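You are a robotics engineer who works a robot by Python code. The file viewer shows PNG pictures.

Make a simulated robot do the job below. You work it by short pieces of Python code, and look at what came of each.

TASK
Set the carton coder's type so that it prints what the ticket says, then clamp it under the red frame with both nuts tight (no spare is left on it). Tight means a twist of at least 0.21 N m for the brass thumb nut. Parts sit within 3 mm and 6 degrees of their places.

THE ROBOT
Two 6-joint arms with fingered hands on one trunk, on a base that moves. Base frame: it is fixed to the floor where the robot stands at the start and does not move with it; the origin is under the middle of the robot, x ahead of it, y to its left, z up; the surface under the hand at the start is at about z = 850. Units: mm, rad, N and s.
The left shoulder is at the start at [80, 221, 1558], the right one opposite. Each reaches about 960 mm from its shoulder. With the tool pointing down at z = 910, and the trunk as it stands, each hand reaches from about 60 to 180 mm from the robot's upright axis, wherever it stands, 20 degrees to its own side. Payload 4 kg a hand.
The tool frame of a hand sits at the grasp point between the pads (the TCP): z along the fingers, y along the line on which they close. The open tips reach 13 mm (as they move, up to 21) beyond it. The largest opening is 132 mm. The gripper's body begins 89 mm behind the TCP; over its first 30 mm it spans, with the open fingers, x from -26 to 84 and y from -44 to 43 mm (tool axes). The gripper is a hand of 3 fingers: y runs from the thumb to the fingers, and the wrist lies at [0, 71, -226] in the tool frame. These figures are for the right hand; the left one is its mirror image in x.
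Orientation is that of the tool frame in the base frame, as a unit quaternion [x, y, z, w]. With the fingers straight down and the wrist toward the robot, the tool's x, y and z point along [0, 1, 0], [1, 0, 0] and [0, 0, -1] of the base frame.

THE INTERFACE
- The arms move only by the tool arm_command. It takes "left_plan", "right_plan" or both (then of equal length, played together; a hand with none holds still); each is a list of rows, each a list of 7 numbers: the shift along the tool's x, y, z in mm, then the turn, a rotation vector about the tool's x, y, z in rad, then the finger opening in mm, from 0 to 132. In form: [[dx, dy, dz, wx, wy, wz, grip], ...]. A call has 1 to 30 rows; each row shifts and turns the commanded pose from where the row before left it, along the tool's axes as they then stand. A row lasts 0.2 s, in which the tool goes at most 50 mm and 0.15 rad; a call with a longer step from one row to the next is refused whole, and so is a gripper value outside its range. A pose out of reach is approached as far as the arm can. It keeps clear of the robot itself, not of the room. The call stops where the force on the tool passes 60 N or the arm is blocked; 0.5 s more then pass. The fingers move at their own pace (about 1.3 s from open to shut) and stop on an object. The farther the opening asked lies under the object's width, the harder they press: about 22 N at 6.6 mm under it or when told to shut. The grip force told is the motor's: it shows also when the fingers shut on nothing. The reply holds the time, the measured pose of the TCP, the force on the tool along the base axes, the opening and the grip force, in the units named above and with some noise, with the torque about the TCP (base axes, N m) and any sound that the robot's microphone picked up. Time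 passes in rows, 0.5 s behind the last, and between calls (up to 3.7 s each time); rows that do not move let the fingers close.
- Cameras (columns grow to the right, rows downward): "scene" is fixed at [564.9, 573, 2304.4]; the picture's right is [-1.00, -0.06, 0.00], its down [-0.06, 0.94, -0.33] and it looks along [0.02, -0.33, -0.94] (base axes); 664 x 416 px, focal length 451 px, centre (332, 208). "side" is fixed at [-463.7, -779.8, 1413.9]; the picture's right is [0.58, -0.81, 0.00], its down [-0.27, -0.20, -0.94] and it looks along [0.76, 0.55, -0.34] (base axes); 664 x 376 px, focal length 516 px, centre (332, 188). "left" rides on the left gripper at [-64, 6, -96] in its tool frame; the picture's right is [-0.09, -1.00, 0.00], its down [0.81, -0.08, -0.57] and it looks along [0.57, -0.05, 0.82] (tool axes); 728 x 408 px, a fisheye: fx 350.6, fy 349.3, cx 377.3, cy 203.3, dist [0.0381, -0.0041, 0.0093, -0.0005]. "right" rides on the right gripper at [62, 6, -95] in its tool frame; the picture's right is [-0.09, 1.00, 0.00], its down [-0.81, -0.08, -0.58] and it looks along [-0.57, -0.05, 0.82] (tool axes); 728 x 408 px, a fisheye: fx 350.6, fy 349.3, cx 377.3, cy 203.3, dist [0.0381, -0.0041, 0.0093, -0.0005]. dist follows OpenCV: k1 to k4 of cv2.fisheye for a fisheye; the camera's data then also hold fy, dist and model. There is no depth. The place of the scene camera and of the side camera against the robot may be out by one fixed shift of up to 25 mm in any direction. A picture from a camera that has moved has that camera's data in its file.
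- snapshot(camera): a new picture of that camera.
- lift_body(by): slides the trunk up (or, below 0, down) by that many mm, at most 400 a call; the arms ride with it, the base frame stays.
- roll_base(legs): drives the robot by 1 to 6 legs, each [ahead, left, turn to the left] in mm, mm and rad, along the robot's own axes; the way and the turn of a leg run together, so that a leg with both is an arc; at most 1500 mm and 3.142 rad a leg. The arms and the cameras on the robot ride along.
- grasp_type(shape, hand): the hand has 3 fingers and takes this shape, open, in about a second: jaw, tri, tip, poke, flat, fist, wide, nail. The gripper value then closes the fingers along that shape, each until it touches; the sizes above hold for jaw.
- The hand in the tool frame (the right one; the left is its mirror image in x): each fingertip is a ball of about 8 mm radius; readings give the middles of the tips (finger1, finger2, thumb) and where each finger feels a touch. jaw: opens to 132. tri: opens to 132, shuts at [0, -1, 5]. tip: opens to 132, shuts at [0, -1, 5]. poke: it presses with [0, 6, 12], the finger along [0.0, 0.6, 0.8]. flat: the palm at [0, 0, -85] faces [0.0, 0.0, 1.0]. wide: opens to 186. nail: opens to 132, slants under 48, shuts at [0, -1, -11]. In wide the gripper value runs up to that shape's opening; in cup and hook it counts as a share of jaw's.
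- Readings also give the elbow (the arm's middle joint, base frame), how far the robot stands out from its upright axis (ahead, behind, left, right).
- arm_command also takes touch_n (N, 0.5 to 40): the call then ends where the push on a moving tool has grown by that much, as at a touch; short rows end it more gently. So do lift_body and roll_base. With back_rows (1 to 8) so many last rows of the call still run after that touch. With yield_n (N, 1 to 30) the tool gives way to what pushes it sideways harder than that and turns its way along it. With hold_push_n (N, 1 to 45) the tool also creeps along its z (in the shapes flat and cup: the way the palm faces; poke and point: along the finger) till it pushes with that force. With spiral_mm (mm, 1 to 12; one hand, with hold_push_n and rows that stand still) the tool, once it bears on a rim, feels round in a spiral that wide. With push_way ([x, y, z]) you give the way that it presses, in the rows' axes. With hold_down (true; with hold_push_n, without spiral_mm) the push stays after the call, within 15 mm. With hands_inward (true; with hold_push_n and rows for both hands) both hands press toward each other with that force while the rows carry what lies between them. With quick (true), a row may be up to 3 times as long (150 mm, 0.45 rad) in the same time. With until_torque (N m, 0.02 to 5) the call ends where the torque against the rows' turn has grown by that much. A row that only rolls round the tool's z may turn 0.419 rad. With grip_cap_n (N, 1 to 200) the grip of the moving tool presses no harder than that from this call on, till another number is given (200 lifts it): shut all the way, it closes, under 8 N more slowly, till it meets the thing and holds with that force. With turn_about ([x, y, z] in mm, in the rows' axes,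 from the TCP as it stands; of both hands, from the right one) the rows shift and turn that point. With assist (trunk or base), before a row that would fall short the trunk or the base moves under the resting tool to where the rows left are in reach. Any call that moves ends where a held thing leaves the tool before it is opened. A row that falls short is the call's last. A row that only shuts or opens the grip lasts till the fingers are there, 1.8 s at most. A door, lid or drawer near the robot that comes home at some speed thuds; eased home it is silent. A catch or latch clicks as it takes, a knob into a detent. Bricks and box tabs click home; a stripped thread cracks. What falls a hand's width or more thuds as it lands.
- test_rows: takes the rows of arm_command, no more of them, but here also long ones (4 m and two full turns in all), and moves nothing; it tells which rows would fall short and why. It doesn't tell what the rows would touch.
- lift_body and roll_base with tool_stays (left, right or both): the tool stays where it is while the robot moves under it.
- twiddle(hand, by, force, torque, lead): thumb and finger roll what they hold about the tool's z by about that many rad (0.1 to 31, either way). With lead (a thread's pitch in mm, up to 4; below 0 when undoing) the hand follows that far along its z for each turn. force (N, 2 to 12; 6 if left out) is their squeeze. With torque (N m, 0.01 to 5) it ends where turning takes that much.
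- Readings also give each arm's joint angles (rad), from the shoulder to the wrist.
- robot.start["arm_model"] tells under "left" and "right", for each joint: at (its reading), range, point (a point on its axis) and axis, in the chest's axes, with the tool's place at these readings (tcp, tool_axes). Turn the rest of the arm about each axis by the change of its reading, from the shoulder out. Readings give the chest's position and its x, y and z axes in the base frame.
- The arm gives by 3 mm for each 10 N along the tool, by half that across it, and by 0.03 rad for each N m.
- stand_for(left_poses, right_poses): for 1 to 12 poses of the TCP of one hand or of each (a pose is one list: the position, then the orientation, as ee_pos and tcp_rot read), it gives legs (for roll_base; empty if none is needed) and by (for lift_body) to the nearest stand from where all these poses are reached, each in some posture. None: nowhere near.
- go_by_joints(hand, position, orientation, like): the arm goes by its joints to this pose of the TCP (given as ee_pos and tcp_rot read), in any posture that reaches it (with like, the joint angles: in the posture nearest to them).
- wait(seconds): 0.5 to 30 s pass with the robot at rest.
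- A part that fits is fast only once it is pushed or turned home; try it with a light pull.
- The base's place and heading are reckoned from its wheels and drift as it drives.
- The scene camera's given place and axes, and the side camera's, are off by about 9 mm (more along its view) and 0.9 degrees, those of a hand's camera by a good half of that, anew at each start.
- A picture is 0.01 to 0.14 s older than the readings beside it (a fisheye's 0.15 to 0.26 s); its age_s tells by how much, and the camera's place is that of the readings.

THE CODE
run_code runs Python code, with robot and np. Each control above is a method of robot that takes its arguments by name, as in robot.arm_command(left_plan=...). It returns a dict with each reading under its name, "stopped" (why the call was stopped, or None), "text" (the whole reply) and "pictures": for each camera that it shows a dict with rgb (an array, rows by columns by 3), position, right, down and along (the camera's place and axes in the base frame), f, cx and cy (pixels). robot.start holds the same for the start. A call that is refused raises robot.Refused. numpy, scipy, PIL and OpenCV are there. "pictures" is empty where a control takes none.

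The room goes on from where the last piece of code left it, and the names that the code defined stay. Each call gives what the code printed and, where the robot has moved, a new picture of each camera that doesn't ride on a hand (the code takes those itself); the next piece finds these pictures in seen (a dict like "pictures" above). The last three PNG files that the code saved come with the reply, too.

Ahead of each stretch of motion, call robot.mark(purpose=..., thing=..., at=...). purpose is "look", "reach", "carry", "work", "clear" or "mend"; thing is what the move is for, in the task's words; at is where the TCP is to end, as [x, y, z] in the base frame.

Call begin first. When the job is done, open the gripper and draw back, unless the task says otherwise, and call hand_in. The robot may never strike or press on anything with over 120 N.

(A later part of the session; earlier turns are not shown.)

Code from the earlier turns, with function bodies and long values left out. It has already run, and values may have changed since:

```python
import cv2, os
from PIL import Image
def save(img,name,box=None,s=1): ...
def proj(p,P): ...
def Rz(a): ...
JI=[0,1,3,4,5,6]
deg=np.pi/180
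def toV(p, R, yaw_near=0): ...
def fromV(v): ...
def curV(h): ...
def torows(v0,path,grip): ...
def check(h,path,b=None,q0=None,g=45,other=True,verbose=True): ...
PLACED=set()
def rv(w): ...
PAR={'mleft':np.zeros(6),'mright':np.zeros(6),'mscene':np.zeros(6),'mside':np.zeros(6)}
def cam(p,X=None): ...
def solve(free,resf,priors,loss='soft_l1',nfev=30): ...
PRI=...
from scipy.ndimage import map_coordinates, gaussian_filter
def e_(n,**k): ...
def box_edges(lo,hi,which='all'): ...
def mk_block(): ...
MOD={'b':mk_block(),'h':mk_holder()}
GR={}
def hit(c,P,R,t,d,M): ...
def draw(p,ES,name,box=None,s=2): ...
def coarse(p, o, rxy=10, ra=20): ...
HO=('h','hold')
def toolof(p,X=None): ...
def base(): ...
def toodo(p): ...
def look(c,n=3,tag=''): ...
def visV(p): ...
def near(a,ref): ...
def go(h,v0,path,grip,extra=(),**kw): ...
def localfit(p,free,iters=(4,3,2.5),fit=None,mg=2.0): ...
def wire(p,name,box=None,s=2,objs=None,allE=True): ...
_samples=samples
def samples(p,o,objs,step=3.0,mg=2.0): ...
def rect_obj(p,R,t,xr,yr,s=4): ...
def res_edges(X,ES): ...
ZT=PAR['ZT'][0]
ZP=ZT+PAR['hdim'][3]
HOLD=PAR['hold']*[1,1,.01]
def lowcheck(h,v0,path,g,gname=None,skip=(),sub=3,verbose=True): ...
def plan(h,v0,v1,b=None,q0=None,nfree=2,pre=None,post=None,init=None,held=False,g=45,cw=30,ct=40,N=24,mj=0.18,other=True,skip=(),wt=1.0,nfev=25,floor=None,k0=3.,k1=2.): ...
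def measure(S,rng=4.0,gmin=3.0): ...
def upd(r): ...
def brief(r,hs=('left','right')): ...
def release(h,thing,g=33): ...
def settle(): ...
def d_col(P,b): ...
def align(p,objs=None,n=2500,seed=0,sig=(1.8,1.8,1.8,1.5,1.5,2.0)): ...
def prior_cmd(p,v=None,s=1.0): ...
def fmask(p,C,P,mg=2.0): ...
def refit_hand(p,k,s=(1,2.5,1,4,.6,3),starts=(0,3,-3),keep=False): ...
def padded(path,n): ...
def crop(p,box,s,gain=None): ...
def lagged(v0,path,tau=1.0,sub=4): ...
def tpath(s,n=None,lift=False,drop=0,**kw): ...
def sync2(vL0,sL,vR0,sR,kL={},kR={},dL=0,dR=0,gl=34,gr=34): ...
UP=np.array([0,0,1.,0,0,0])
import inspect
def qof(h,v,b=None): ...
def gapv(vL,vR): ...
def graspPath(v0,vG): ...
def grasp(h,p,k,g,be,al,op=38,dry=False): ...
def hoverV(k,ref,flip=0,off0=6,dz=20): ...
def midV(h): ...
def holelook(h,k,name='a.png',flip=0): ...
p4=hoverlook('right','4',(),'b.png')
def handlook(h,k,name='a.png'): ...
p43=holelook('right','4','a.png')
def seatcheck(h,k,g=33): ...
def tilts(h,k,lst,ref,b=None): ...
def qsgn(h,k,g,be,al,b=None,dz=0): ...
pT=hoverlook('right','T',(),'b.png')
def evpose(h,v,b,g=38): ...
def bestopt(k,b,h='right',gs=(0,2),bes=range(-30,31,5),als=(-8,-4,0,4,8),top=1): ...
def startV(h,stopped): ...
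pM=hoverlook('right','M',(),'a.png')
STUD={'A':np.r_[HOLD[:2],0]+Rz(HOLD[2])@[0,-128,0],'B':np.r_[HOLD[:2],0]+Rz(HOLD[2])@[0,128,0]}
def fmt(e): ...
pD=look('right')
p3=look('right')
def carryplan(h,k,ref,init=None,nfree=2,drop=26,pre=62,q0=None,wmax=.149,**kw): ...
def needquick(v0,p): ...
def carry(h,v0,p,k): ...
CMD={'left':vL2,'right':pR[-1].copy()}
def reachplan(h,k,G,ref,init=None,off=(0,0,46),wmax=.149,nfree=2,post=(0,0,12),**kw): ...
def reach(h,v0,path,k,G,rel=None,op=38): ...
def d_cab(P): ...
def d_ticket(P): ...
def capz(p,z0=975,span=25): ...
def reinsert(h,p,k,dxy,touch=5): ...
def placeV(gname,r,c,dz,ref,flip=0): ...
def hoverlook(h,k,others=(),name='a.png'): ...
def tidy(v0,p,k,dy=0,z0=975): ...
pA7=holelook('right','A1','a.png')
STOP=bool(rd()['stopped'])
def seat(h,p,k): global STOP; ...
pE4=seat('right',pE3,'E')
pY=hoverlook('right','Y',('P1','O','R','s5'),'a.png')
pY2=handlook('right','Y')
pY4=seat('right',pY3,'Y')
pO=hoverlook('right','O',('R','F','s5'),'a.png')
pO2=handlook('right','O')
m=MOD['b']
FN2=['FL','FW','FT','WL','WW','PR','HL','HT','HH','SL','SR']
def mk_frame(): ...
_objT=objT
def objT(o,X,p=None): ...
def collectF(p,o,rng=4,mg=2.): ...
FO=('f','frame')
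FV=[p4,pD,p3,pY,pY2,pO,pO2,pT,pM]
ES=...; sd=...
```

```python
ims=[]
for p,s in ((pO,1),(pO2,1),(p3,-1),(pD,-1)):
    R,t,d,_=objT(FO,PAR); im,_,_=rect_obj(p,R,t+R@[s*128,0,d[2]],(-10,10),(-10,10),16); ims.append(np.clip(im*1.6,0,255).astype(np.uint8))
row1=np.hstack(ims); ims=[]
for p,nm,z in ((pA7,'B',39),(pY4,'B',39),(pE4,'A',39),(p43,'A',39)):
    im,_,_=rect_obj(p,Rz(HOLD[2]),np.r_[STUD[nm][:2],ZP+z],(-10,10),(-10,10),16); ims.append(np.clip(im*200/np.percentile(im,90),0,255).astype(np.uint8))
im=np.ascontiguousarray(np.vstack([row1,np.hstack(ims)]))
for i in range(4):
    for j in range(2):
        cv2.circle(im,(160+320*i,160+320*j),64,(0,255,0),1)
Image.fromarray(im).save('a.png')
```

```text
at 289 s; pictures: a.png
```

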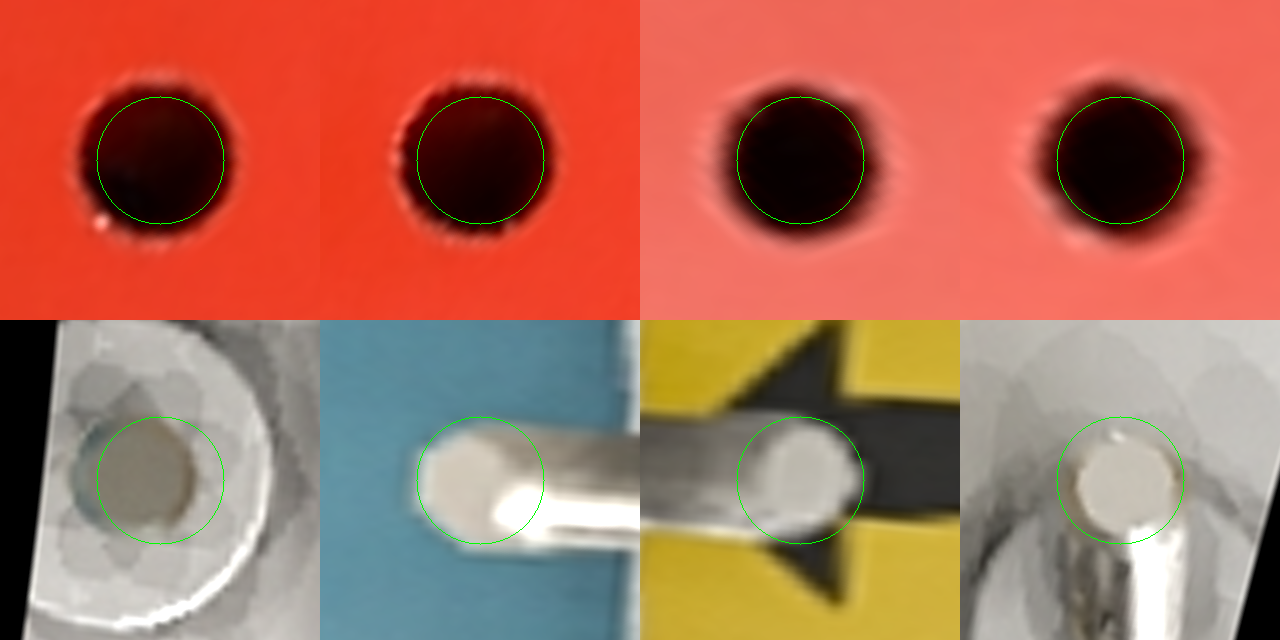

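```python
def frameV(ref=np.pi/2,dz=0):
    q=PAR['frame']; return np.r_[q[:2],ZT+PAR['fd'][2]+PAR['fd'][8]-5.5+4.6+dz,near(q[2]/100+np.pi/2,ref),0,0]
vF=frameV(); print(vF)
vR0=startV('right',STOP); vh=vF+UP*48
s=plan('right',vR0,vh,pre=[0,0,45],post=[0,0,12],held=False,g=70,other=True,floor=ZP+52)
pR=tpath(s,lift=True); gR=np.interp(np.arange(len(pR)),[2,4,10],[31,38,80]); qs,_=check('right',pR,g=80); lowcheck('right',vR0,pR,31); print(np.c_[pR[:,:3].round(),(pR[:,3:]/deg).round(),np.round(qs,2)[:,JI],gR.round()])
print(robot.test_rows(right_plan=torows(vR0,np.vstack([pR,vF]),80))['text'][:200])
# frame as spheres in the tool frame (long axis = tool x)
FS=np.array([[x,y,19.,10.] for x in np.linspace(-133,133,13) for y in (-80,80)]+[[x,y,19.,10.] for x in (-133,133) for y in np.linspace(-80,80,9)[1:-1]]+[[x,0,19,10.] for x in (-66,0,66)])
vS=np.r_[HOLD[:2],ZP+39+10+vF[2]-ZT,HOLD[2]+np.pi,0,0]
s2=plan('right',vF,vS,q0=qof('right',vF),pre=[0,0,70],post=[0,0,14],init=[[500,-250,955,1.8,0,0],[475,-60,955,2.6,0,0]],held=FS,g=66,other=True,floor=ZP+52,wt=6)
p2=tpath(s2,lift=True,vmax=36,wmax=.1); qs,_=check('right',p2,q0=qof('right',vF),g=66); print(np.c_[p2[:,:3].round(),(p2[:,3:]/deg).round(),np.round(qs,2)[:,JI]][::2])
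```

```text
[ 524.58449221 -347.16579734  873.65377929    1.55100052    0.            0.        ]
right rows 16 joint margins [0.65 0.64 0.37 2.17 0.19 1.2 ] max dq [0.21 0.09 0.14 0.02 0.1  0.06] 
  clear wall/ticket/column/table/other [312.  49.  30.  46. 228.] at [15  6 15  0  1] q end [ 0.2  -0.46  0.    2.02 -0.69 -1.45 -1.7 ]
  near: {('hand', 'X'): (2.8, 0.0), ('hand', 'P1'): (3.6, 0.0), ('hand', 'E'): (3.4, 0.0), ('hand', 'T'): (3.0, 0.0), ('hand', 'O'): (2.3, 0.7), ('hand', 'L'): (3.8, 1.0), ('hand', 'walls'): (11.9, 0.0)}
[[ 525.    176.    912.    175.     -0.     -4.     -1.22    0.16    1.42   -0.6    -1.42   -1.78   31.  ]
 [ 525.    176.    925.    175.     -0.     -4.     -1.22    0.16    1.46   -0.6    -1.45   -1.81   31.  ]
 [ 525.    159.    938.    172.     -0.     -4.     -1.21    0.12    1.55   -0.61   -1.52   -1.8    31.  ]
 [ 525.    116.    951.    164.     -0.     -3.     -1.18    0.03    1.69   -0.63   -1.62   -1.74   34.  ]
 [ 525.     71.    958.    156.     -0.     -3.     -1.14   -0.06    1.8    -0.65   -1.7    -1.68   38.  ]
 [ 525.     26.    963.    149.     -0.     -2.     -1.09   -0.14    1.9    -0.67   -1.76   -1.63   45.  ]
 [ 525.    -19.    968.    141.     -0.     -2.     -1.02   -0.22    1.99   -0.67   -1.8    -1.59   52.  ]
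 [ 525.    -64.    973.    134.     -0.     -2.     -0.93   -0.3     2.07   -0.67   -1.82   -1.56   59.  ]
 [ 525.   -109.    976.    127.     -0.     -2.     -0.81   -0.38    2.13   -0.67   -1.82   -1.55   66.  ]
 [ 525.   -154.    976.    120.     -0.     -2.     -0.66   -0.44    2.18   -0.67   -1.78   -1.56   73.  ]
 [ 525.   -199.    972.    113.     -0.     -2.     -0.48   -0.49    2.19   -0.67   -1.73   -1.58   80.  ]
 [ 525.   -244.    963.    106.     -0.     -1.     -0.28   -0.52    2.18   -0.68   -1.65   -1.62   80.  ]
 [ 525.   -288.    951.     99.     -0.     -1.     -0.07   -0.51    2.14   -0.68   -1.57   -1.67   80.  ]
 [ 525.   -320.    940.     93.     -0.     -0.      0.08   -0.49    2.1    -0.69   -1.51   -1.7    80.  ]
 [ 525.   -340.    930.     90.     -0.     -0.      0.17   -0.47    2.05   -0.69   -1.47   -1.71   80.  ]
 [ 525.   -347.    922.     89.      0.      0.      0.2    -0.46    2.02   -0.69   -1.45   -1.7    80.  ]]
every row is in reach
right fingertips at the last pose, as now bent (base frame): [[511.0, -328.0, 868.0], [535.0, -329.0, 868.0], [522.0, -368.0, 870.0]]
right rows 23 joint margins [0.48 0.57 0.31 2.15 0.18 1.26] max dq [0.17 0.08 0.12 0.01 0.06 0.05] 
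  clear wall/ticket/column/table/other [312. 105.  31.  17. 155.] at [ 0 13  1  0 22] q end [-1.39  0.29  0.    1.32 -0.69 -1.54 -1.66]
[[ 525.   -347.    881.     89.      0.      0.      0.2    -0.44    1.89   -0.7    -1.37   -1.63]
 [ 524.   -343.    911.     90.      0.      0.      0.18   -0.46    1.99   -0.69   -1.43   -1.68]
 [ 519.   -302.    957.    100.      0.      0.     -0.01   -0.53    2.17   -0.69   -1.52   -1.74]
 [ 510.   -252.    972.    112.      0.      0.     -0.29   -0.58    2.24   -0.7    -1.59   -1.69]
 [ 499.   -195.    977.    123.     -0.      0.     -0.62   -0.58    2.25   -0.7    -1.68   -1.6 ]
 [ 485.   -131.    978.    134.     -0.     -0.     -0.93   -0.52    2.22   -0.7    -1.78   -1.54]
 [ 474.    -61.    975.    145.     -0.     -0.     -1.15   -0.39    2.14   -0.71   -1.83   -1.53]
 [ 468.     10.    971.    154.     -0.     -0.     -1.27   -0.25    2.01   -0.71   -1.82   -1.57]
 [ 467.     81.    966.    161.     -0.     -0.     -1.34   -0.09    1.85   -0.71   -1.78   -1.62]
 [ 470.    152.    960.    168.     -0.     -0.     -1.37    0.07    1.65   -0.7    -1.7    -1.66]
 [ 474.    213.    951.    173.     -0.     -0.     -1.39    0.22    1.44   -0.69   -1.6    -1.67]
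 [ 476.    237.    941.    175.      0.      0.     -1.39    0.29    1.32   -0.69   -1.54   -1.66]]
at 289 s; pictures: scene, side
```

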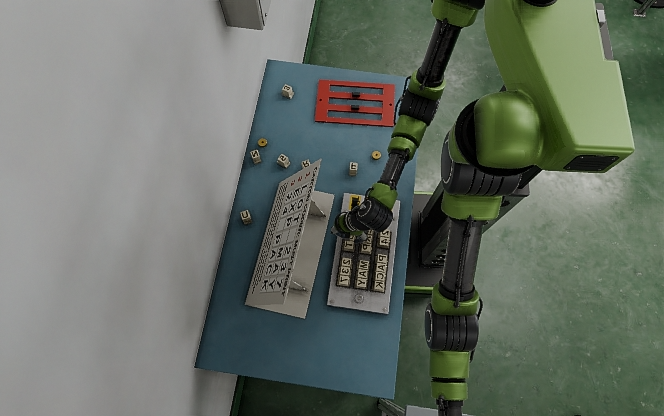

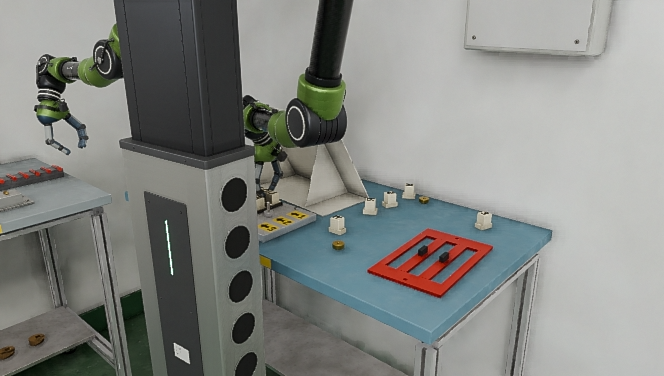

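```python
import inspect
r=release('right','type block O',31)
robot.mark(purpose='reach',thing='red frame',at=toodo(vF))
r=go('right',vR0,pR,gR); r=settle(); CMD['right']=vh.copy(); brief(r,('right',))
print({k:v for k,v in r.items() if 'tip' in k or 'finger' in k})
p=look('right',tag='frame1'); pF1=p
prior_cmd(p,midV('right')); p['objs']=[FO]
save(p['rgb'],'a.png') if False else None
from PIL import Image
Image.fromarray(np.clip(p['rgb'],0,255).astype(np.uint8)).resize((1456,816),Image.LANCZOS).save('a.png')
```

```text
t 294.8 stopped None chest z 1543.0
  right [ 522.8 -348.1  921.4] [88.7 -0.1 -0. ] F [0.43, -0.25, 0.14] M [-0.03, -0.02, 0.01] w 79.4 gf 0.0 q [0.187, -0.463, 0.0, 2.016, -0.689, -1.454, -1.681] touch None
{'left_fingertips': [[-11.8, 22.8, 4.9], [12.5, 22.6, 5.2], [-0.1, -24.4, 3.3]], 'right_fingertips': [[11.3, 47.9, 4.8], [-11.3, 47.9, 5.0], [-0.1, -48.8, 3.7]]}
    right reading - commanded [-1.8 -1.  -0.3] [-0.2 -0.1 -0. ]
at 295 s; pictures: scene, side, a.png
```

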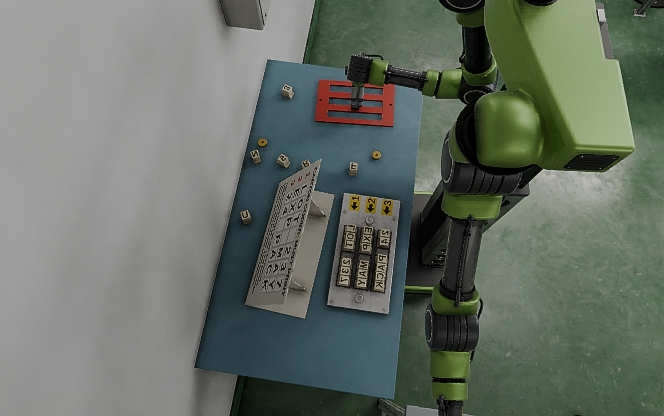

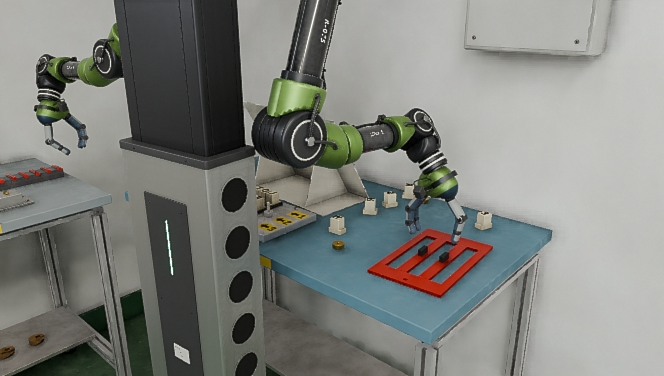

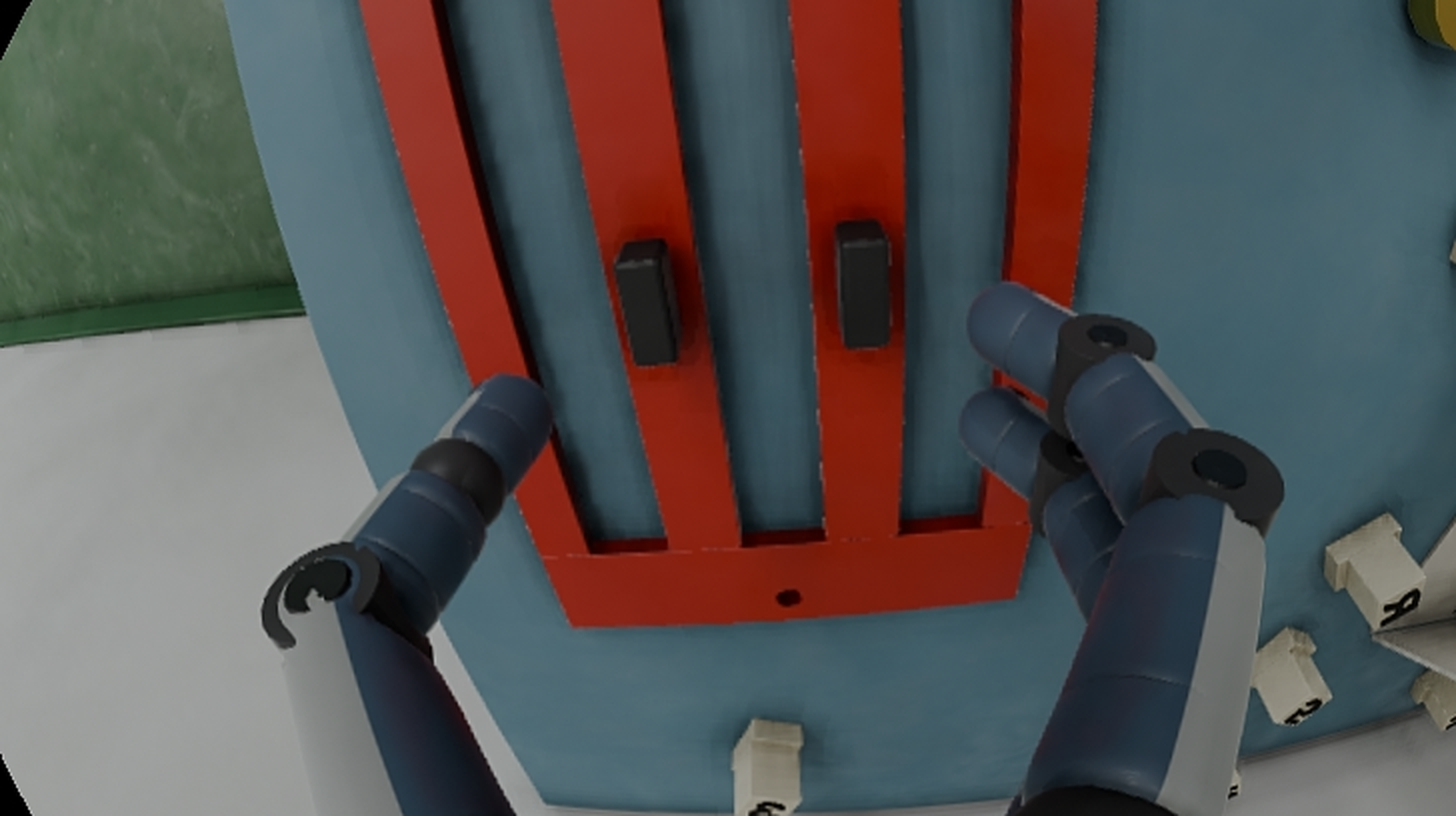

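```python
p=pF1
print(PAR['frame'],PAR['fd'].round(2),FN2); print(PRI.get('frame'))
f0=PAR['frame'].copy()
PRI['frame']=(f0.copy(),np.array([1.5,1.5,1.5]))
for rng in (9,6,4,3,2.5):
    ES=collectF(p,FO,rng); sd=solve([p['id'],'frame'],lambda X:res_edges(X,ES)*0.6,PRI,nfev=10)
    r=res_edges(PAR,ES)*ES[0]['sig']; print(rng,len(r),np.median(np.abs(r)).round(2),(np.abs(r)<1).mean().round(2),PAR['frame'].round(2),visV(p)[:3].round(1),(visV(p)[3:]/deg).round(2))
draw(p,ES,'a.png')
print(frameV(), frameV()[3]/deg)
```

```text
[ 524.58449221 -347.16579734   -1.97958027] [141.19  88.13   7.67  99.08  14.74  54.04  14.24   5.31  16.35 128.     4.5 ] ['FL', 'FW', 'FT', 'WL', 'WW', 'PR', 'HL', 'HT', 'HH', 'SL', 'SR']
(array([ 526.34068153, -345.97765583,   -1.75858908]), array([3., 3., 2.]))
9 878 0.34 0.79 [ 524.37 -348.57   -1.68] [ 522.9 -347.5  920.1] [88.74 -0.06  0.12]
6 879 0.32 0.83 [ 524.33 -348.61   -1.65] [ 522.9 -347.5  920.1] [88.74 -0.06  0.14]
4 886 0.27 0.89 [ 524.36 -348.61   -1.63] [ 522.9 -347.5  920.1] [88.74 -0.06  0.15]
3 885 0.27 0.89 [ 524.37 -348.61   -1.63] [ 522.9 -347.5  920.1] [88.74 -0.06  0.15]
2.5 880 0.26 0.9 [ 524.36 -348.62   -1.63] [ 522.9 -347.5  920.1] [88.74 -0.06  0.16]
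[ 524.36179416 -348.61586032  873.65377929    1.55453345    0.            0.        ] 89.06820554742539
at 295 s; pictures: a.png
```

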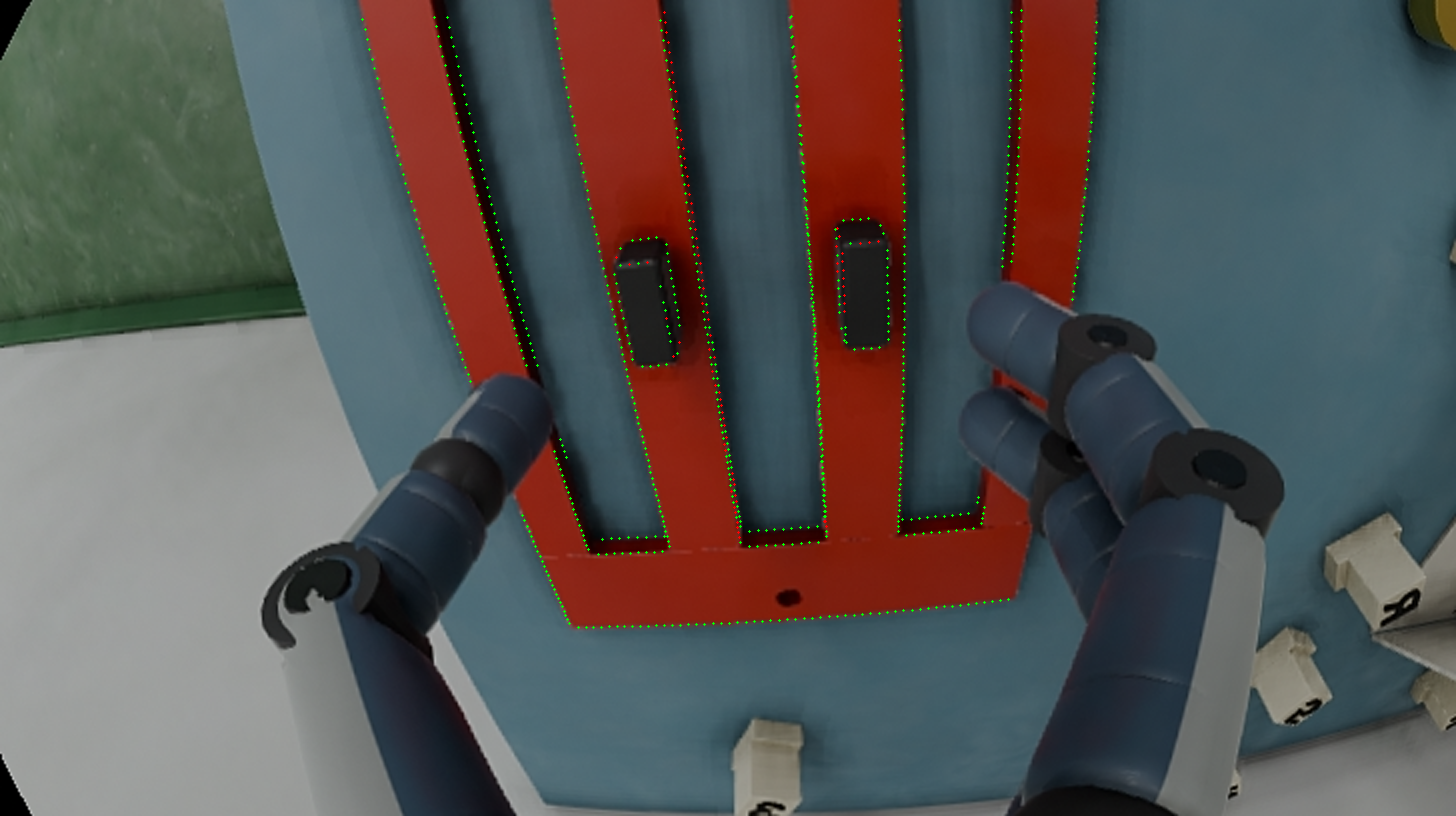

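```python
v0=visV(pF1); vG=frameV(); pth=graspPath(v0,vG)
r=go('right',v0,pth,[80,79,77,76,76],extra=[[0,0,0,0,0,0,76],[0,0,0,0,0,0,50]],grip_cap_n=24); CMD['right']=vG.copy()
r=settle(); brief(r,('right',)); print(r['right_fingertips'])
p=look('right',tag='frame2'); pF2=p
prior_cmd(p,np.r_[curV('right')[:2],curV('right')[2]-1.5,(curV('right')[3:]+vG[3:])/2]); p['objs']=[FO]
PAR['frame_a']=PAR['frame'].copy()
for rng in (9,6,4,3,2.5):
    ES=collectF(p,FO,rng); sd=solve([p['id']],lambda X:res_edges(X,ES)*0.6,PRI,nfev=10)
    r_=res_edges(PAR,ES)*ES[0]['sig']; print(rng,len(r_),np.median(np.abs(r_)).round(2),(np.abs(r_)<1).mean().round(2),(visV(p)-vG)[:3].round(1),((visV(p)-vG)[3:]/deg).round(2))
draw(p,ES,'a.png')
```

```text
t 297.6 stopped None chest z 1543.0
  right [ 524.5 -348.5  875.7] [89.2  0.  -0.5] F [0.05, 0.94, 0.02] M [0.03, 0.0, -0.01] w 60.2 gf 22.5 q [0.202, -0.433, 0.0, 1.861, -0.693, -1.344, -1.623] touch [[11.8, 34.0, 5.5], [-11.3, 33.4, 5.6], [0.2, -31.7, 3.8]]
[[11.2, 39.6, 5.4], [-12.0, 39.2, 5.2], [0.0, -38.0, 4.7]]
9 953 0.44 0.77 [ 0.3 -0.7  0. ] [ 0.23 -0.05 -0.32]
6 957 0.38 0.82 [ 0.3 -0.7  0. ] [ 0.22 -0.04 -0.3 ]
4 971 0.37 0.84 [ 0.3 -0.6  0. ] [ 0.23 -0.06 -0.29]
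3 943 0.34 0.87 [ 0.2 -0.7  0. ] [ 0.24 -0.07 -0.32]
2.5 912 0.31 0.89 [ 0.2 -0.7  0. ] [ 0.24 -0.08 -0.34]
at 298 s; pictures: scene, side, a.png
```

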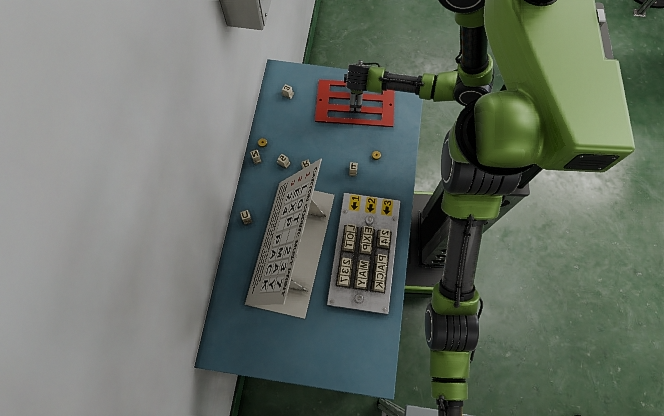

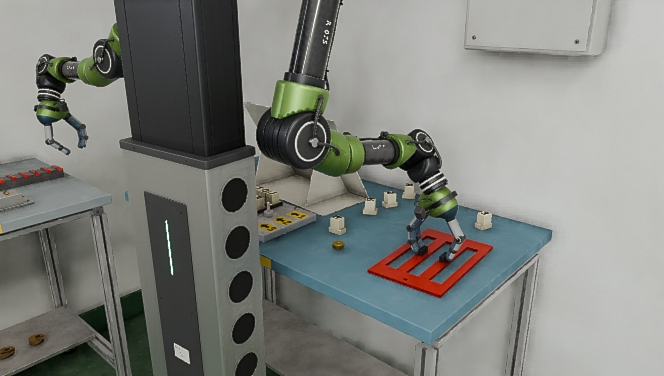

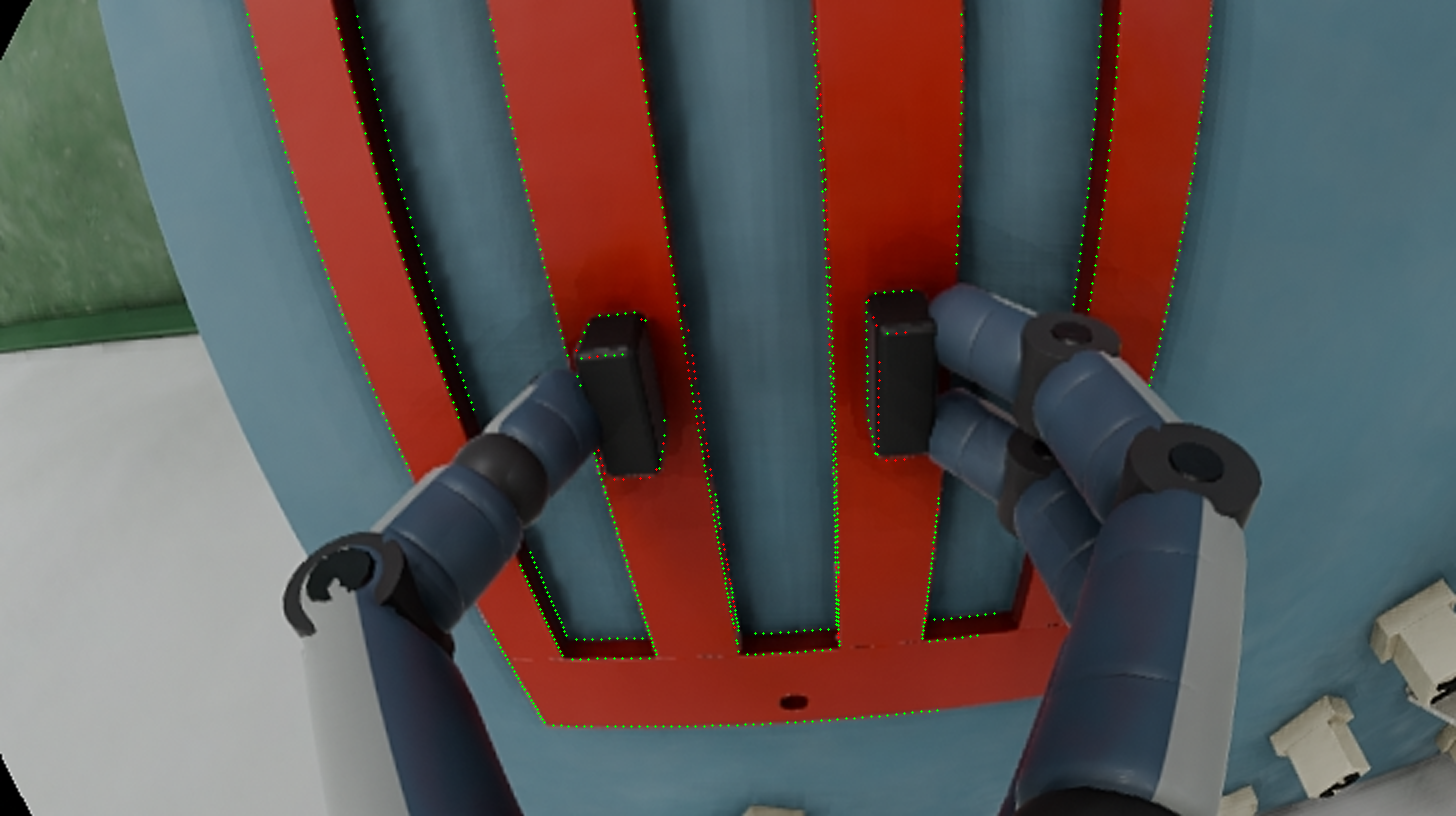

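```python
t,R=toolof(pF2); Rf,tf,_,_=objT(FO,PAR,pF2)
GR['fh']=R.T@Rf; PAR['fh']=np.r_[R.T@(tf-t),0,0,0]; print(PAR['fh'].round(2),GR['fh'].round(3)); PRI['fh']=(PAR['fh'].copy(),np.array([1,1,1.5,3,3,2.]))
FH=('F','fh'); print(vS, FS.shape, FS.min(0),FS.max(0))
```

```text
[ 0.2   0.56 23.15  0.    0.    0.  ] [[-1.    -0.004 -0.001]
 [-0.004  1.     0.006]
 [ 0.001  0.006 -1.   ]]
[476.34981015 236.89767853 940.58946775   3.04651532   0.           0.        ] (43, 4) [-133.  -80.   19.   10.] [133.  80.  19.  10.]
at 298 s; pictures: none, as the robot has not moved
```

```python
def seatV(dz,key='fh',ref=3.05):
    q=PAR[key]; Rl=rv(q[3:]/100)@GR[key]
    Rw=Rz(HOLD[2]+np.pi/2); R=Rw@Rl.T
    p=np.r_[HOLD[:2],ZP+39+dz]-R@q[:3]; return toV(p,R,ref)
print(seatV(12),seatV(12)[3:]/deg)
vS=seatV(12); vA=visV(pF2); vA=np.r_[vA[:3],CMD['right'][3:]]
sF=plan('right',vA,vS,pre=[0,0,70],post=[0,0,14],init=[[500,-250,955,1.8,0,0],[475,-60,955,2.6,0,0]],held=FS,g=66,floor=ZP+52,wt=6)
pC=tpath(sF,lift=True,vmax=36,wmax=.1); check('right',pC,g=66); print(np.c_[pC[:,:3].round(1),(pC[:,3:]/deg).round(1)])
```

```text
[477.05883128 237.00653447 942.62090675   3.05075094  -0.00134711  -0.00596549] [174.79515337  -0.07718348  -0.34179737]
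right rows 24 joint margins [0.48 0.54 0.3  2.16 0.18 1.27] max dq [0.16 0.08 0.11 0.01 0.06 0.05] 
  clear wall/ticket/column/table/other [311. 114.  31.  17. 154.] at [ 0 14  1  0 23] q end [-1.39  0.29  0.    1.32 -0.69 -1.55 -1.66]
[[ 524.5 -349.3  880.7   89.1    0.     0. ]
 [ 524.5 -349.3  893.7   89.1    0.     0. ]
 [ 524.  -345.8  910.4   89.9    0.    -0. ]
 [ 521.1 -328.5  939.6   94.     0.    -0. ]
 [ 516.5 -305.1  957.4   99.5    0.1   -0. ]
 [ 511.2 -281.4  966.7  104.9    0.    -0. ]
 [ 505.1 -257.4  972.1  110.4    0.    -0. ]
 [ 498.2 -232.9  975.1  115.9   -0.    -0. ]
 [ 490.8 -207.5  976.6  121.3   -0.1   -0.1]
 [ 483.5 -180.4  976.9  126.8   -0.2   -0.1]
 [ 476.5 -151.2  976.3  132.3   -0.2   -0.1]
 [ 470.3 -119.   974.9  137.7   -0.3   -0.1]
 [ 465.4  -85.   973.1  142.9   -0.4   -0.1]
 [ 462.3  -50.9  971.2  147.6   -0.4   -0.2]
 [ 460.8  -16.6  969.2  151.8   -0.4   -0.2]
 [ 460.7   17.7  967.3  155.5   -0.4   -0.2]
 [ 461.7   52.   965.4  159.    -0.4   -0.2]
 [ 463.3   86.2  963.4  162.3   -0.3   -0.2]
 [ 465.6  120.4  961.2  165.4   -0.3   -0.3]
 [ 468.4  154.5  958.5  168.3   -0.2   -0.3]
 [ 471.7  188.6  955.2  171.1   -0.2   -0.3]
 [ 474.3  213.9  951.5  173.1   -0.1   -0.3]
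 [ 476.3  230.5  947.5  174.3   -0.1   -0.3]
 [ 477.1  237.   942.6  174.8   -0.1   -0.3]]
at 298 s; pictures: none, as the robot has not moved
```

```python
b=base(); cl=[]
for v in pC:
    p_,R_=fromV(v); P=FS[:,:3]@R_.T+p_; cl.append([(d_col(P,b)-10).min(),(d_ticket(P)-10).min(),P[:,0].min()])
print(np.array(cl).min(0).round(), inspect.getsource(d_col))
robot.mark(purpose='carry',thing='red frame',at=toodo(seatV(-10)))
r=go('right',vA,pC[:2],[50,50]); r=upd(robot.wait(seconds=0.8)); CMD['right']=pC[1].copy(); brief(r,('right',)); print(r['right_fingertips'])
p=look('right',tag='frame3'); pF3=p; prior_cmd(p,midV('right')); p['objs']=[FH]
for rng in (9,6,4,3,2.5):
    ES=collectF(p,FH,rng); sd=solve(['fh'],lambda X:res_edges(X,ES)*0.6,PRI,nfev=10)
    r_=res_edges(PAR,ES)*ES[0]['sig']; print(rng,len(r_),np.median(np.abs(r_)).round(2),(np.abs(r_)<1).mean().round(2),PAR['fh'].round(2))
draw(p,ES,'a.png')
```

```text
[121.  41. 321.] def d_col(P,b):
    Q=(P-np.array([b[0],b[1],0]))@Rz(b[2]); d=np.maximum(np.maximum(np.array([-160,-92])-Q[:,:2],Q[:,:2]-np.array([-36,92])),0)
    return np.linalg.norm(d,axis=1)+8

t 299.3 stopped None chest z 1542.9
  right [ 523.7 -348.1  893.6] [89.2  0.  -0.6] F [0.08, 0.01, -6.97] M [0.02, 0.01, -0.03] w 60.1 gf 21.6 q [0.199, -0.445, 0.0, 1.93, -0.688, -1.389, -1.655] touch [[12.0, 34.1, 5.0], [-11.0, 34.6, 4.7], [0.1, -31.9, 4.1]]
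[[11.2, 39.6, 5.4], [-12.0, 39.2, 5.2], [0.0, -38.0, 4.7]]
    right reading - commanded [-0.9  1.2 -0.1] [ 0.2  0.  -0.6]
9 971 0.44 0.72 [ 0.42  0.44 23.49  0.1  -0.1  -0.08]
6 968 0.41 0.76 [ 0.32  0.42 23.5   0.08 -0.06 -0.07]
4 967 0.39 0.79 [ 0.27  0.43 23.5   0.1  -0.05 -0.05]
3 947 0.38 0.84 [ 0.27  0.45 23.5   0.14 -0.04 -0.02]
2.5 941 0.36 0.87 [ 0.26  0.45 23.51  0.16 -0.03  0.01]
at 299 s; pictures: scene, side, a.png
```

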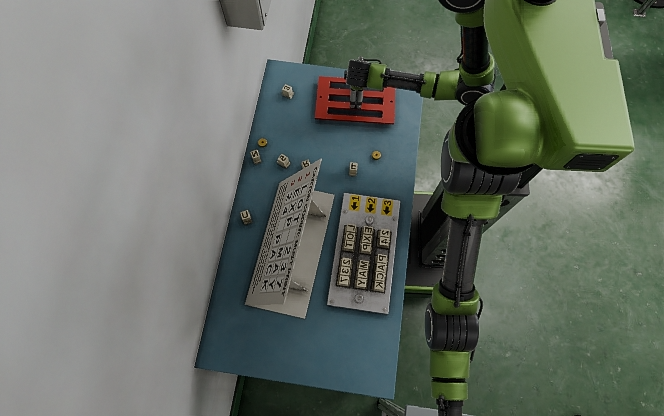

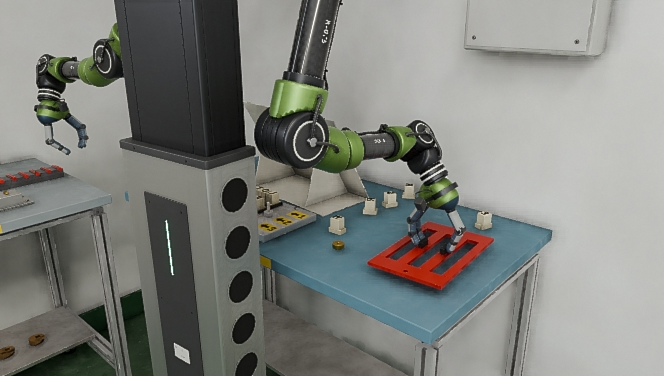

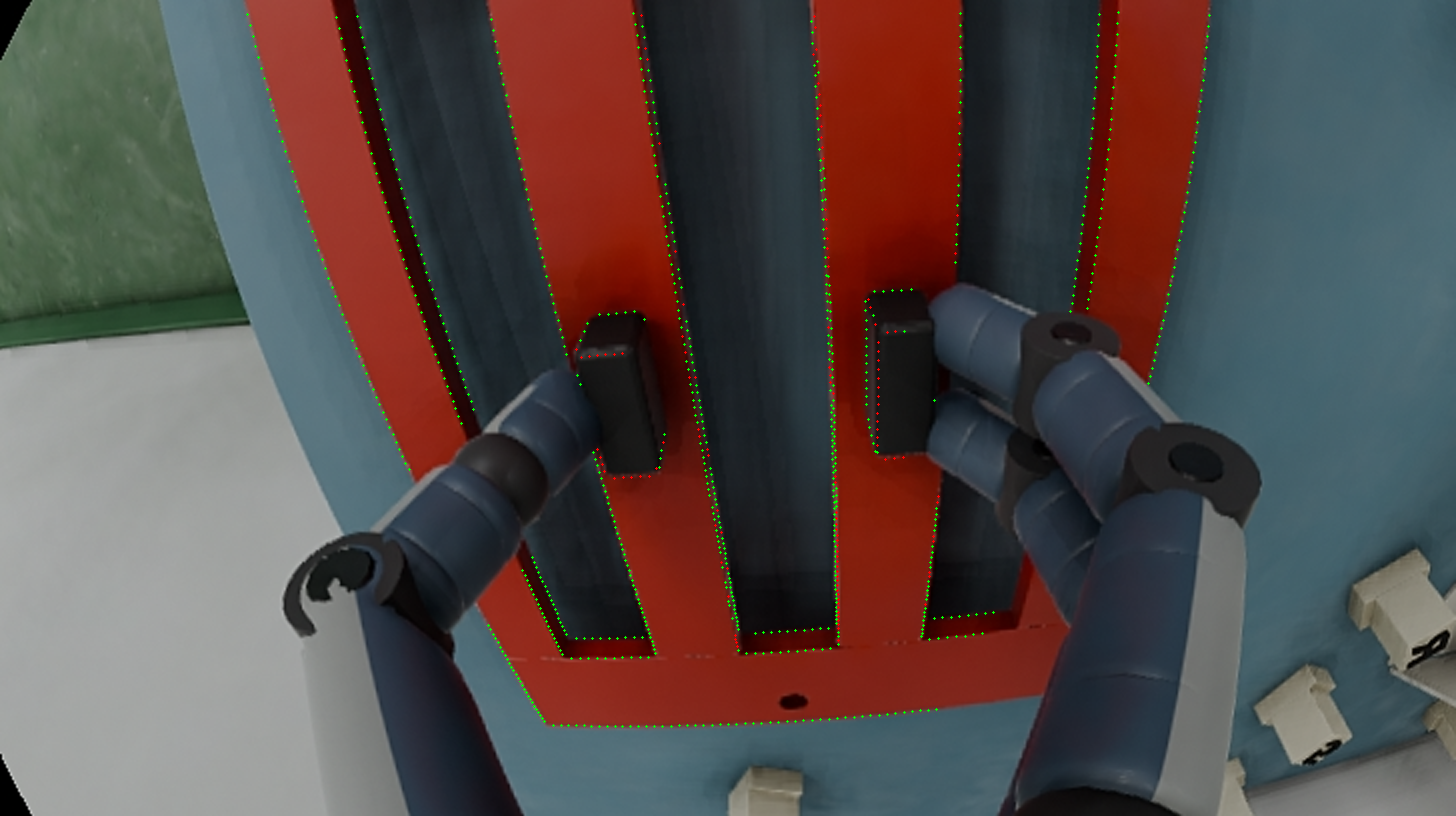

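```python
v0=CMD['right'].copy(); v0[2]-=2; v0[:2]=(v0[:2]+curV('right')[:2])/2; v0[5]=-0.4*deg
r=go('right',v0,pC[2:],[50]*len(pC[2:])); r=upd(robot.wait(seconds=0.8)); CMD['right']=pC[-1].copy(); brief(r,('right',))
p=look('right',tag='frame4'); pF4=p; prior_cmd(p,midV('right')); 
save(p['rgb'],'a.png',s=2)
```

```text
t 305.6 stopped None chest z 1544.5
  right [477.  235.6 945.4] [174.7   0.   -0.6] F [0.06, -0.26, -7.38] M [0.01, -0.04, 0.03] w 60.0 gf 22.1 q [-1.382, 0.291, 0.0, 1.325, -0.686, -1.546, -1.667] touch [[12.6, 33.9, 5.7], [-11.3, 34.5, 4.3], [-0.4, -32.1, 3.6]]
    right reading - commanded [-0.1 -1.4  2.8] [-0.1  0.1 -0.3]
at 306 s; pictures: scene, side, a.png
```

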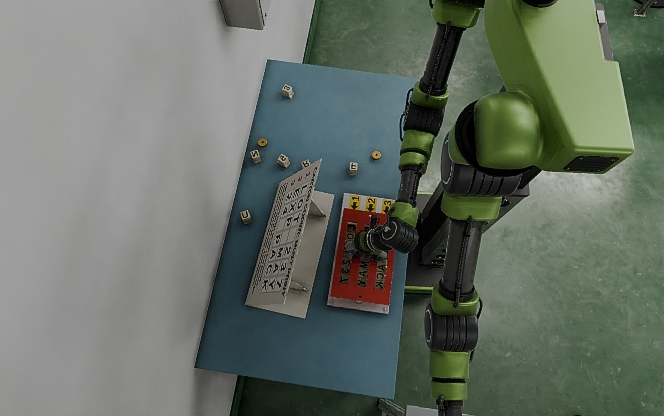

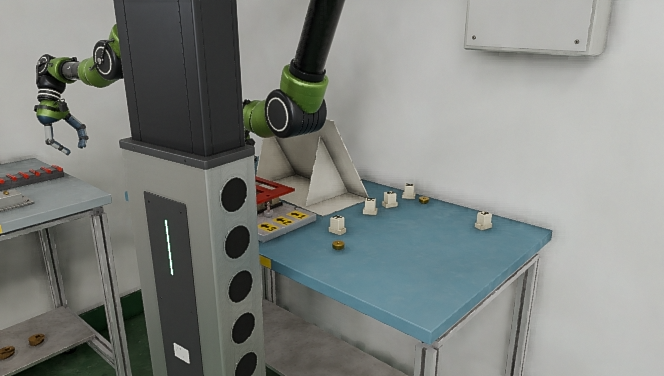

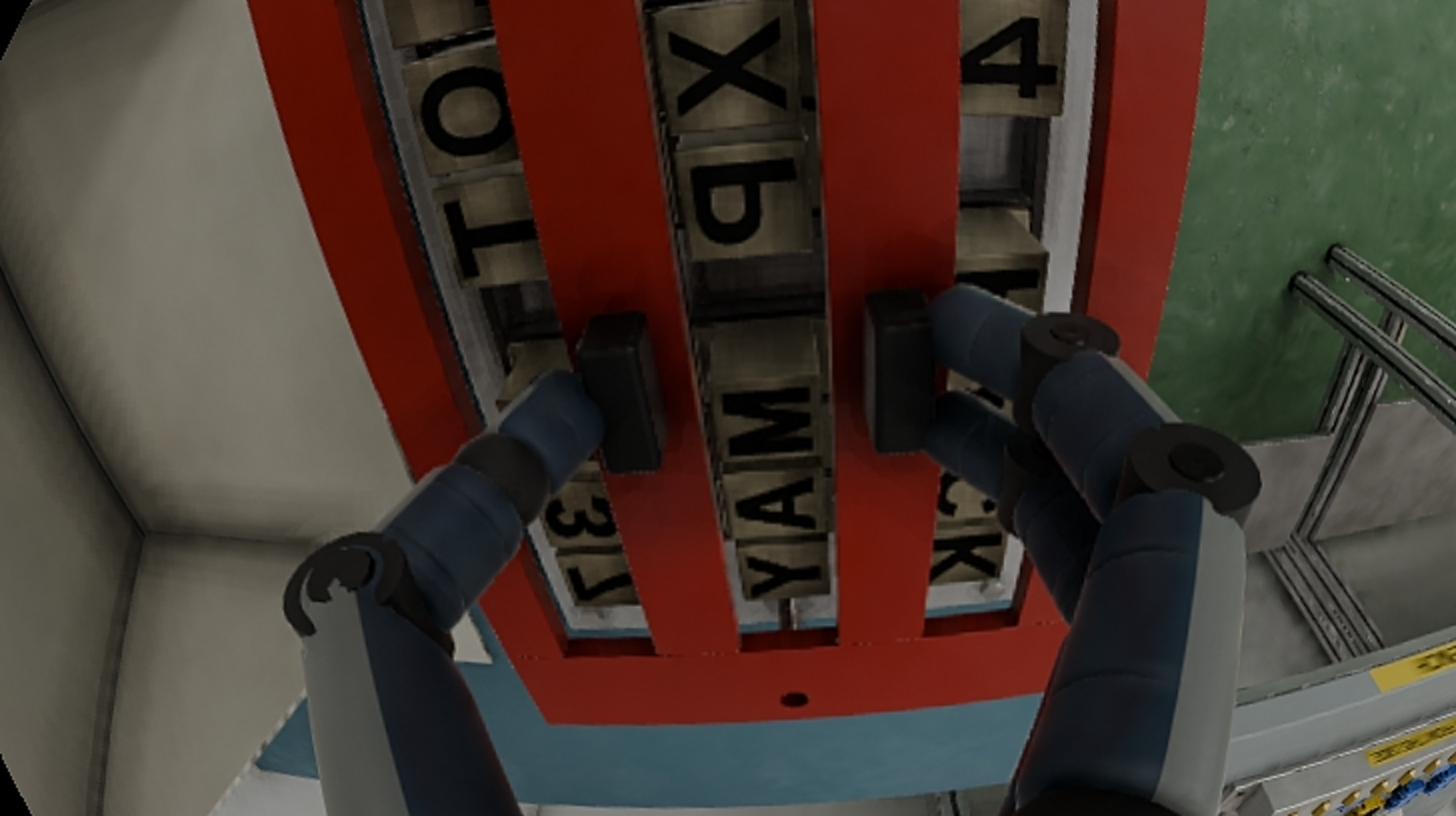

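```python
PB=[('b','b_'+k,1) for k in sorted(PLACED)]
def framefit(p,iters=(4,3,2.5,2),al=True):
    p['objs']=[FH,HO]+PB
    for rng in (6,4,3,2.5):
        ES=collectF(p,FH,rng); solve(['fh'],lambda X:res_edges(X,ES)*0.6,PRI,nfev=10)
    r_=res_edges(PAR,ES)*ES[0]['sig']; print('frame in hand',len(r_),np.median(np.abs(r_)).round(2),(np.abs(r_)<1).mean().round(2),PAR['fh'].round(2)); EF=ES
    if al: print('align',align(p,objs=PB+[HO]))
    ES,sd=localfit(p,[p['id']],iters=iters,fit=PB+[HO],mg=2.5)
    v=visV(p); d=v-seatV(0); print('tool - seat(0), holder axes',(Rz(HOLD[2]).T@d[:3]).round(2),(d[3:]/deg).round(2),'sd',sd[p['id']].round(2))
    return ES+EF
p=pF4; v=midV('right'); v[2]-=2.3; prior_cmd(p,v)
ES=framefit(p)
q=dict(p); q['rgb']=np.clip((p['rgb']/255.)**0.6*255*1.2,0,255).astype(np.uint8); rgb0=p['rgb']; p['rgb']=q['rgb']; draw(p,ES,'a.png',box=(170,0,570,380),s=3); p['rgb']=rgb0
```

```text
right reading - commanded [-0.1 -1.4  2.8] [-0.1  0.1 -0.3]
frame in hand 913 0.43 0.82 [ 0.2   0.56 24.36  0.24 -0.15 -0.09]
align (array([-0.8,  0.5, -1.7, -0.5, -0.8, -0.8]), 9.5)
    ('b', 'b_2b', 1) 11 / 14 median px 0.29 inl 1.0
    ('b', 'b_3', 1) 16 / 17 median px 0.45 inl 0.88
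    ('b', 'b_4', 1) 32 / 34 median px 0.45 inl 0.97
    ('b', 'b_7', 1) 28 / 29 median px 0.27 inl 1.0
    ('b', 'b_A1', 1) 40 / 60 median px 0.84 inl 0.65
    ('b', 'b_K', 1) 13 / 13 median px 0.62 inl 0.92
    ('b', 'b_L', 1) 20 / 23 median px 0.28 inl 0.9
    ('b', 'b_M', 1) 53 / 86 median px 0.43 inl 0.83
    ('b', 'b_O', 1) 49 / 65 median px 0.29 inl 0.96
    ('b', 'b_P1', 1) 67 / 93 median px 0.38 inl 0.84
    ('b', 'b_P2', 1) 30 / 35 median px 0.3 inl 0.97
    ('b', 'b_T', 1) 42 / 46 median px 0.55 inl 0.81
    ('b', 'b_X', 1) 45 / 67 median px 0.9 inl 0.53
    ('b', 'b_Y', 1) 42 / 44 median px 0.45 inl 0.79
    ('h', 'hold') 98 / 118 median px 0.22 inl 0.84
tool - seat(0), holder axes [-0.74  0.25 10.84] [-0.34  0.16  0.19] sd [0.09 0.07 0.09 0.26 0.35 0.18]
at 306 s; pictures: a.png
```

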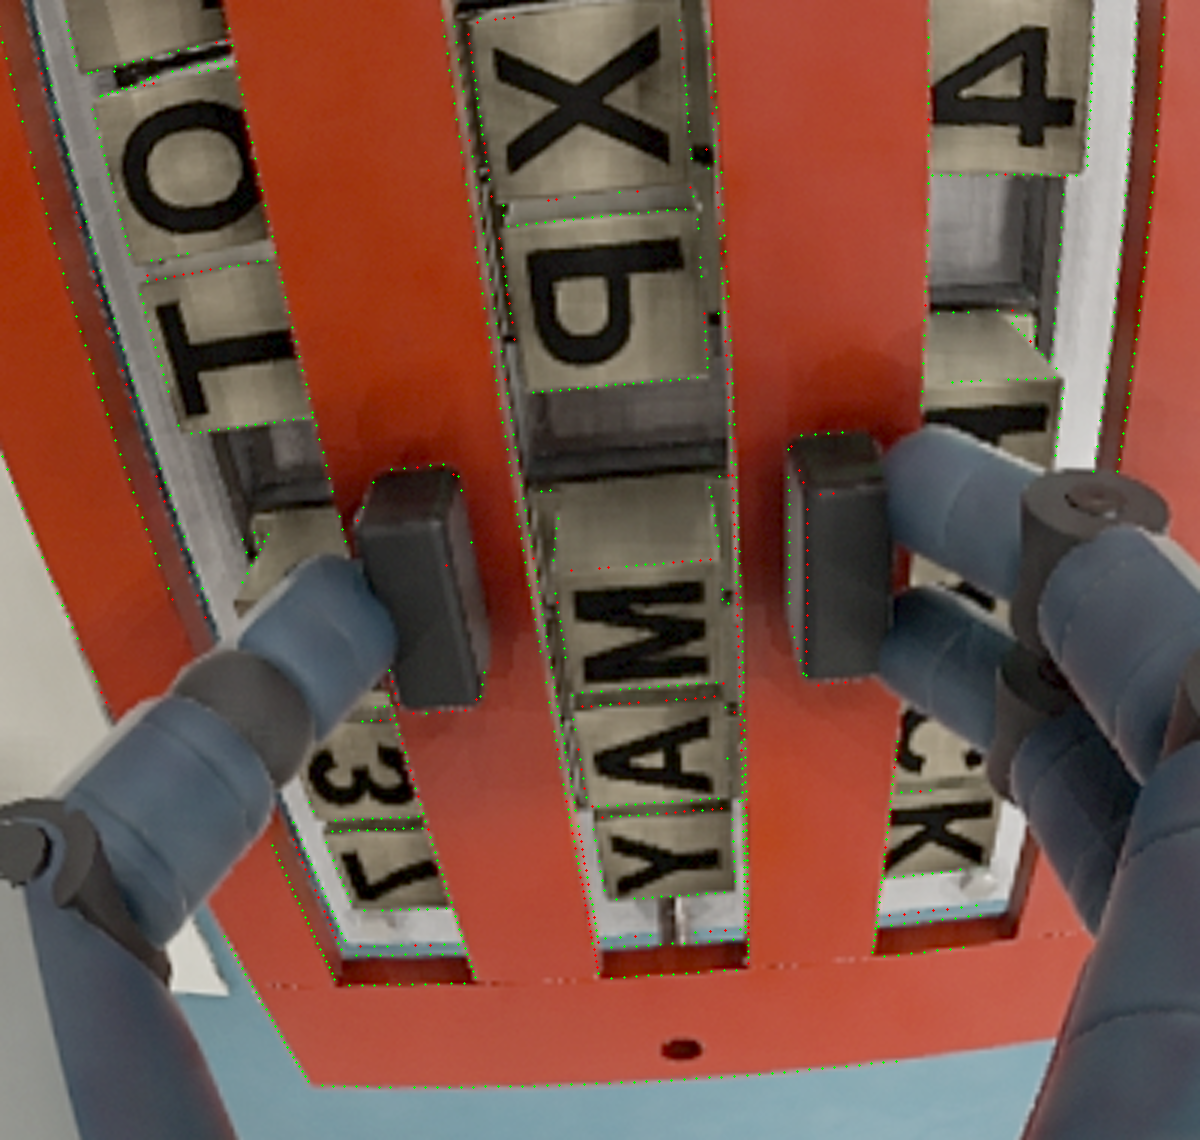

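```python
def rectP(p,R,t,x0,x1,y0,y1,z,s=12):
    xs=np.arange(x0,x1,1/s); ys=np.arange(y0,y1,1/s); G=np.stack(np.meshgrid(xs,ys),-1); P=np.concatenate([G,np.full(G.shape[:2]+(1,),z)],-1)@R.T+t
    uv=proj(cam(p),P); return np.stack([map_coordinates(p['f32'][...,c],[uv[...,1],uv[...,0]],order=3,mode='nearest') for c in range(3)],-1)
ims=[]
for p,o in ((pF1,FO),(pF2,FO),(pF4,FH)):
    R,t,d,_=objT(o,PAR,p); im=rectP(p,R,t,113,146,-14,14,d[2],s=14); im=np.clip(im*1.5,0,255).astype(np.uint8).copy()
    for r_ in (4,5): cv2.circle(im,(15*14,14*14),r_*14,(0,255,0),1)
    cv2.line(im,(int((141.19-113)*14),0),(int((141.19-113)*14),400),(0,255,0),1); ims.append(im)
Image.fromarray(np.hstack(ims)).save('a.png')
p=pF4; C=cam(p); im=cv2.resize(np.clip((p['f32'][285:330,370:420]/255.).clip(0,1)**0.6*300,0,255).astype(np.uint8),None,fx=16,fy=16,interpolation=cv2.INTER_CUBIC)
for sx in (-4,0,4):
    P=np.array([np.r_[HOLD[:2],ZP]+Rz(HOLD[2])@[sx,128,z] for z in (10,40)]); uv=(proj(C,P)-[370,285]+.5)*16; cv2.line(im,tuple(uv[0].astype(int).tolist()),tuple(uv[1].astype(int).tolist()),(0,255,0),1)
Image.fromarray(im).save('b.png')
```

```text
at 306 s; pictures: a.png, b.png
```

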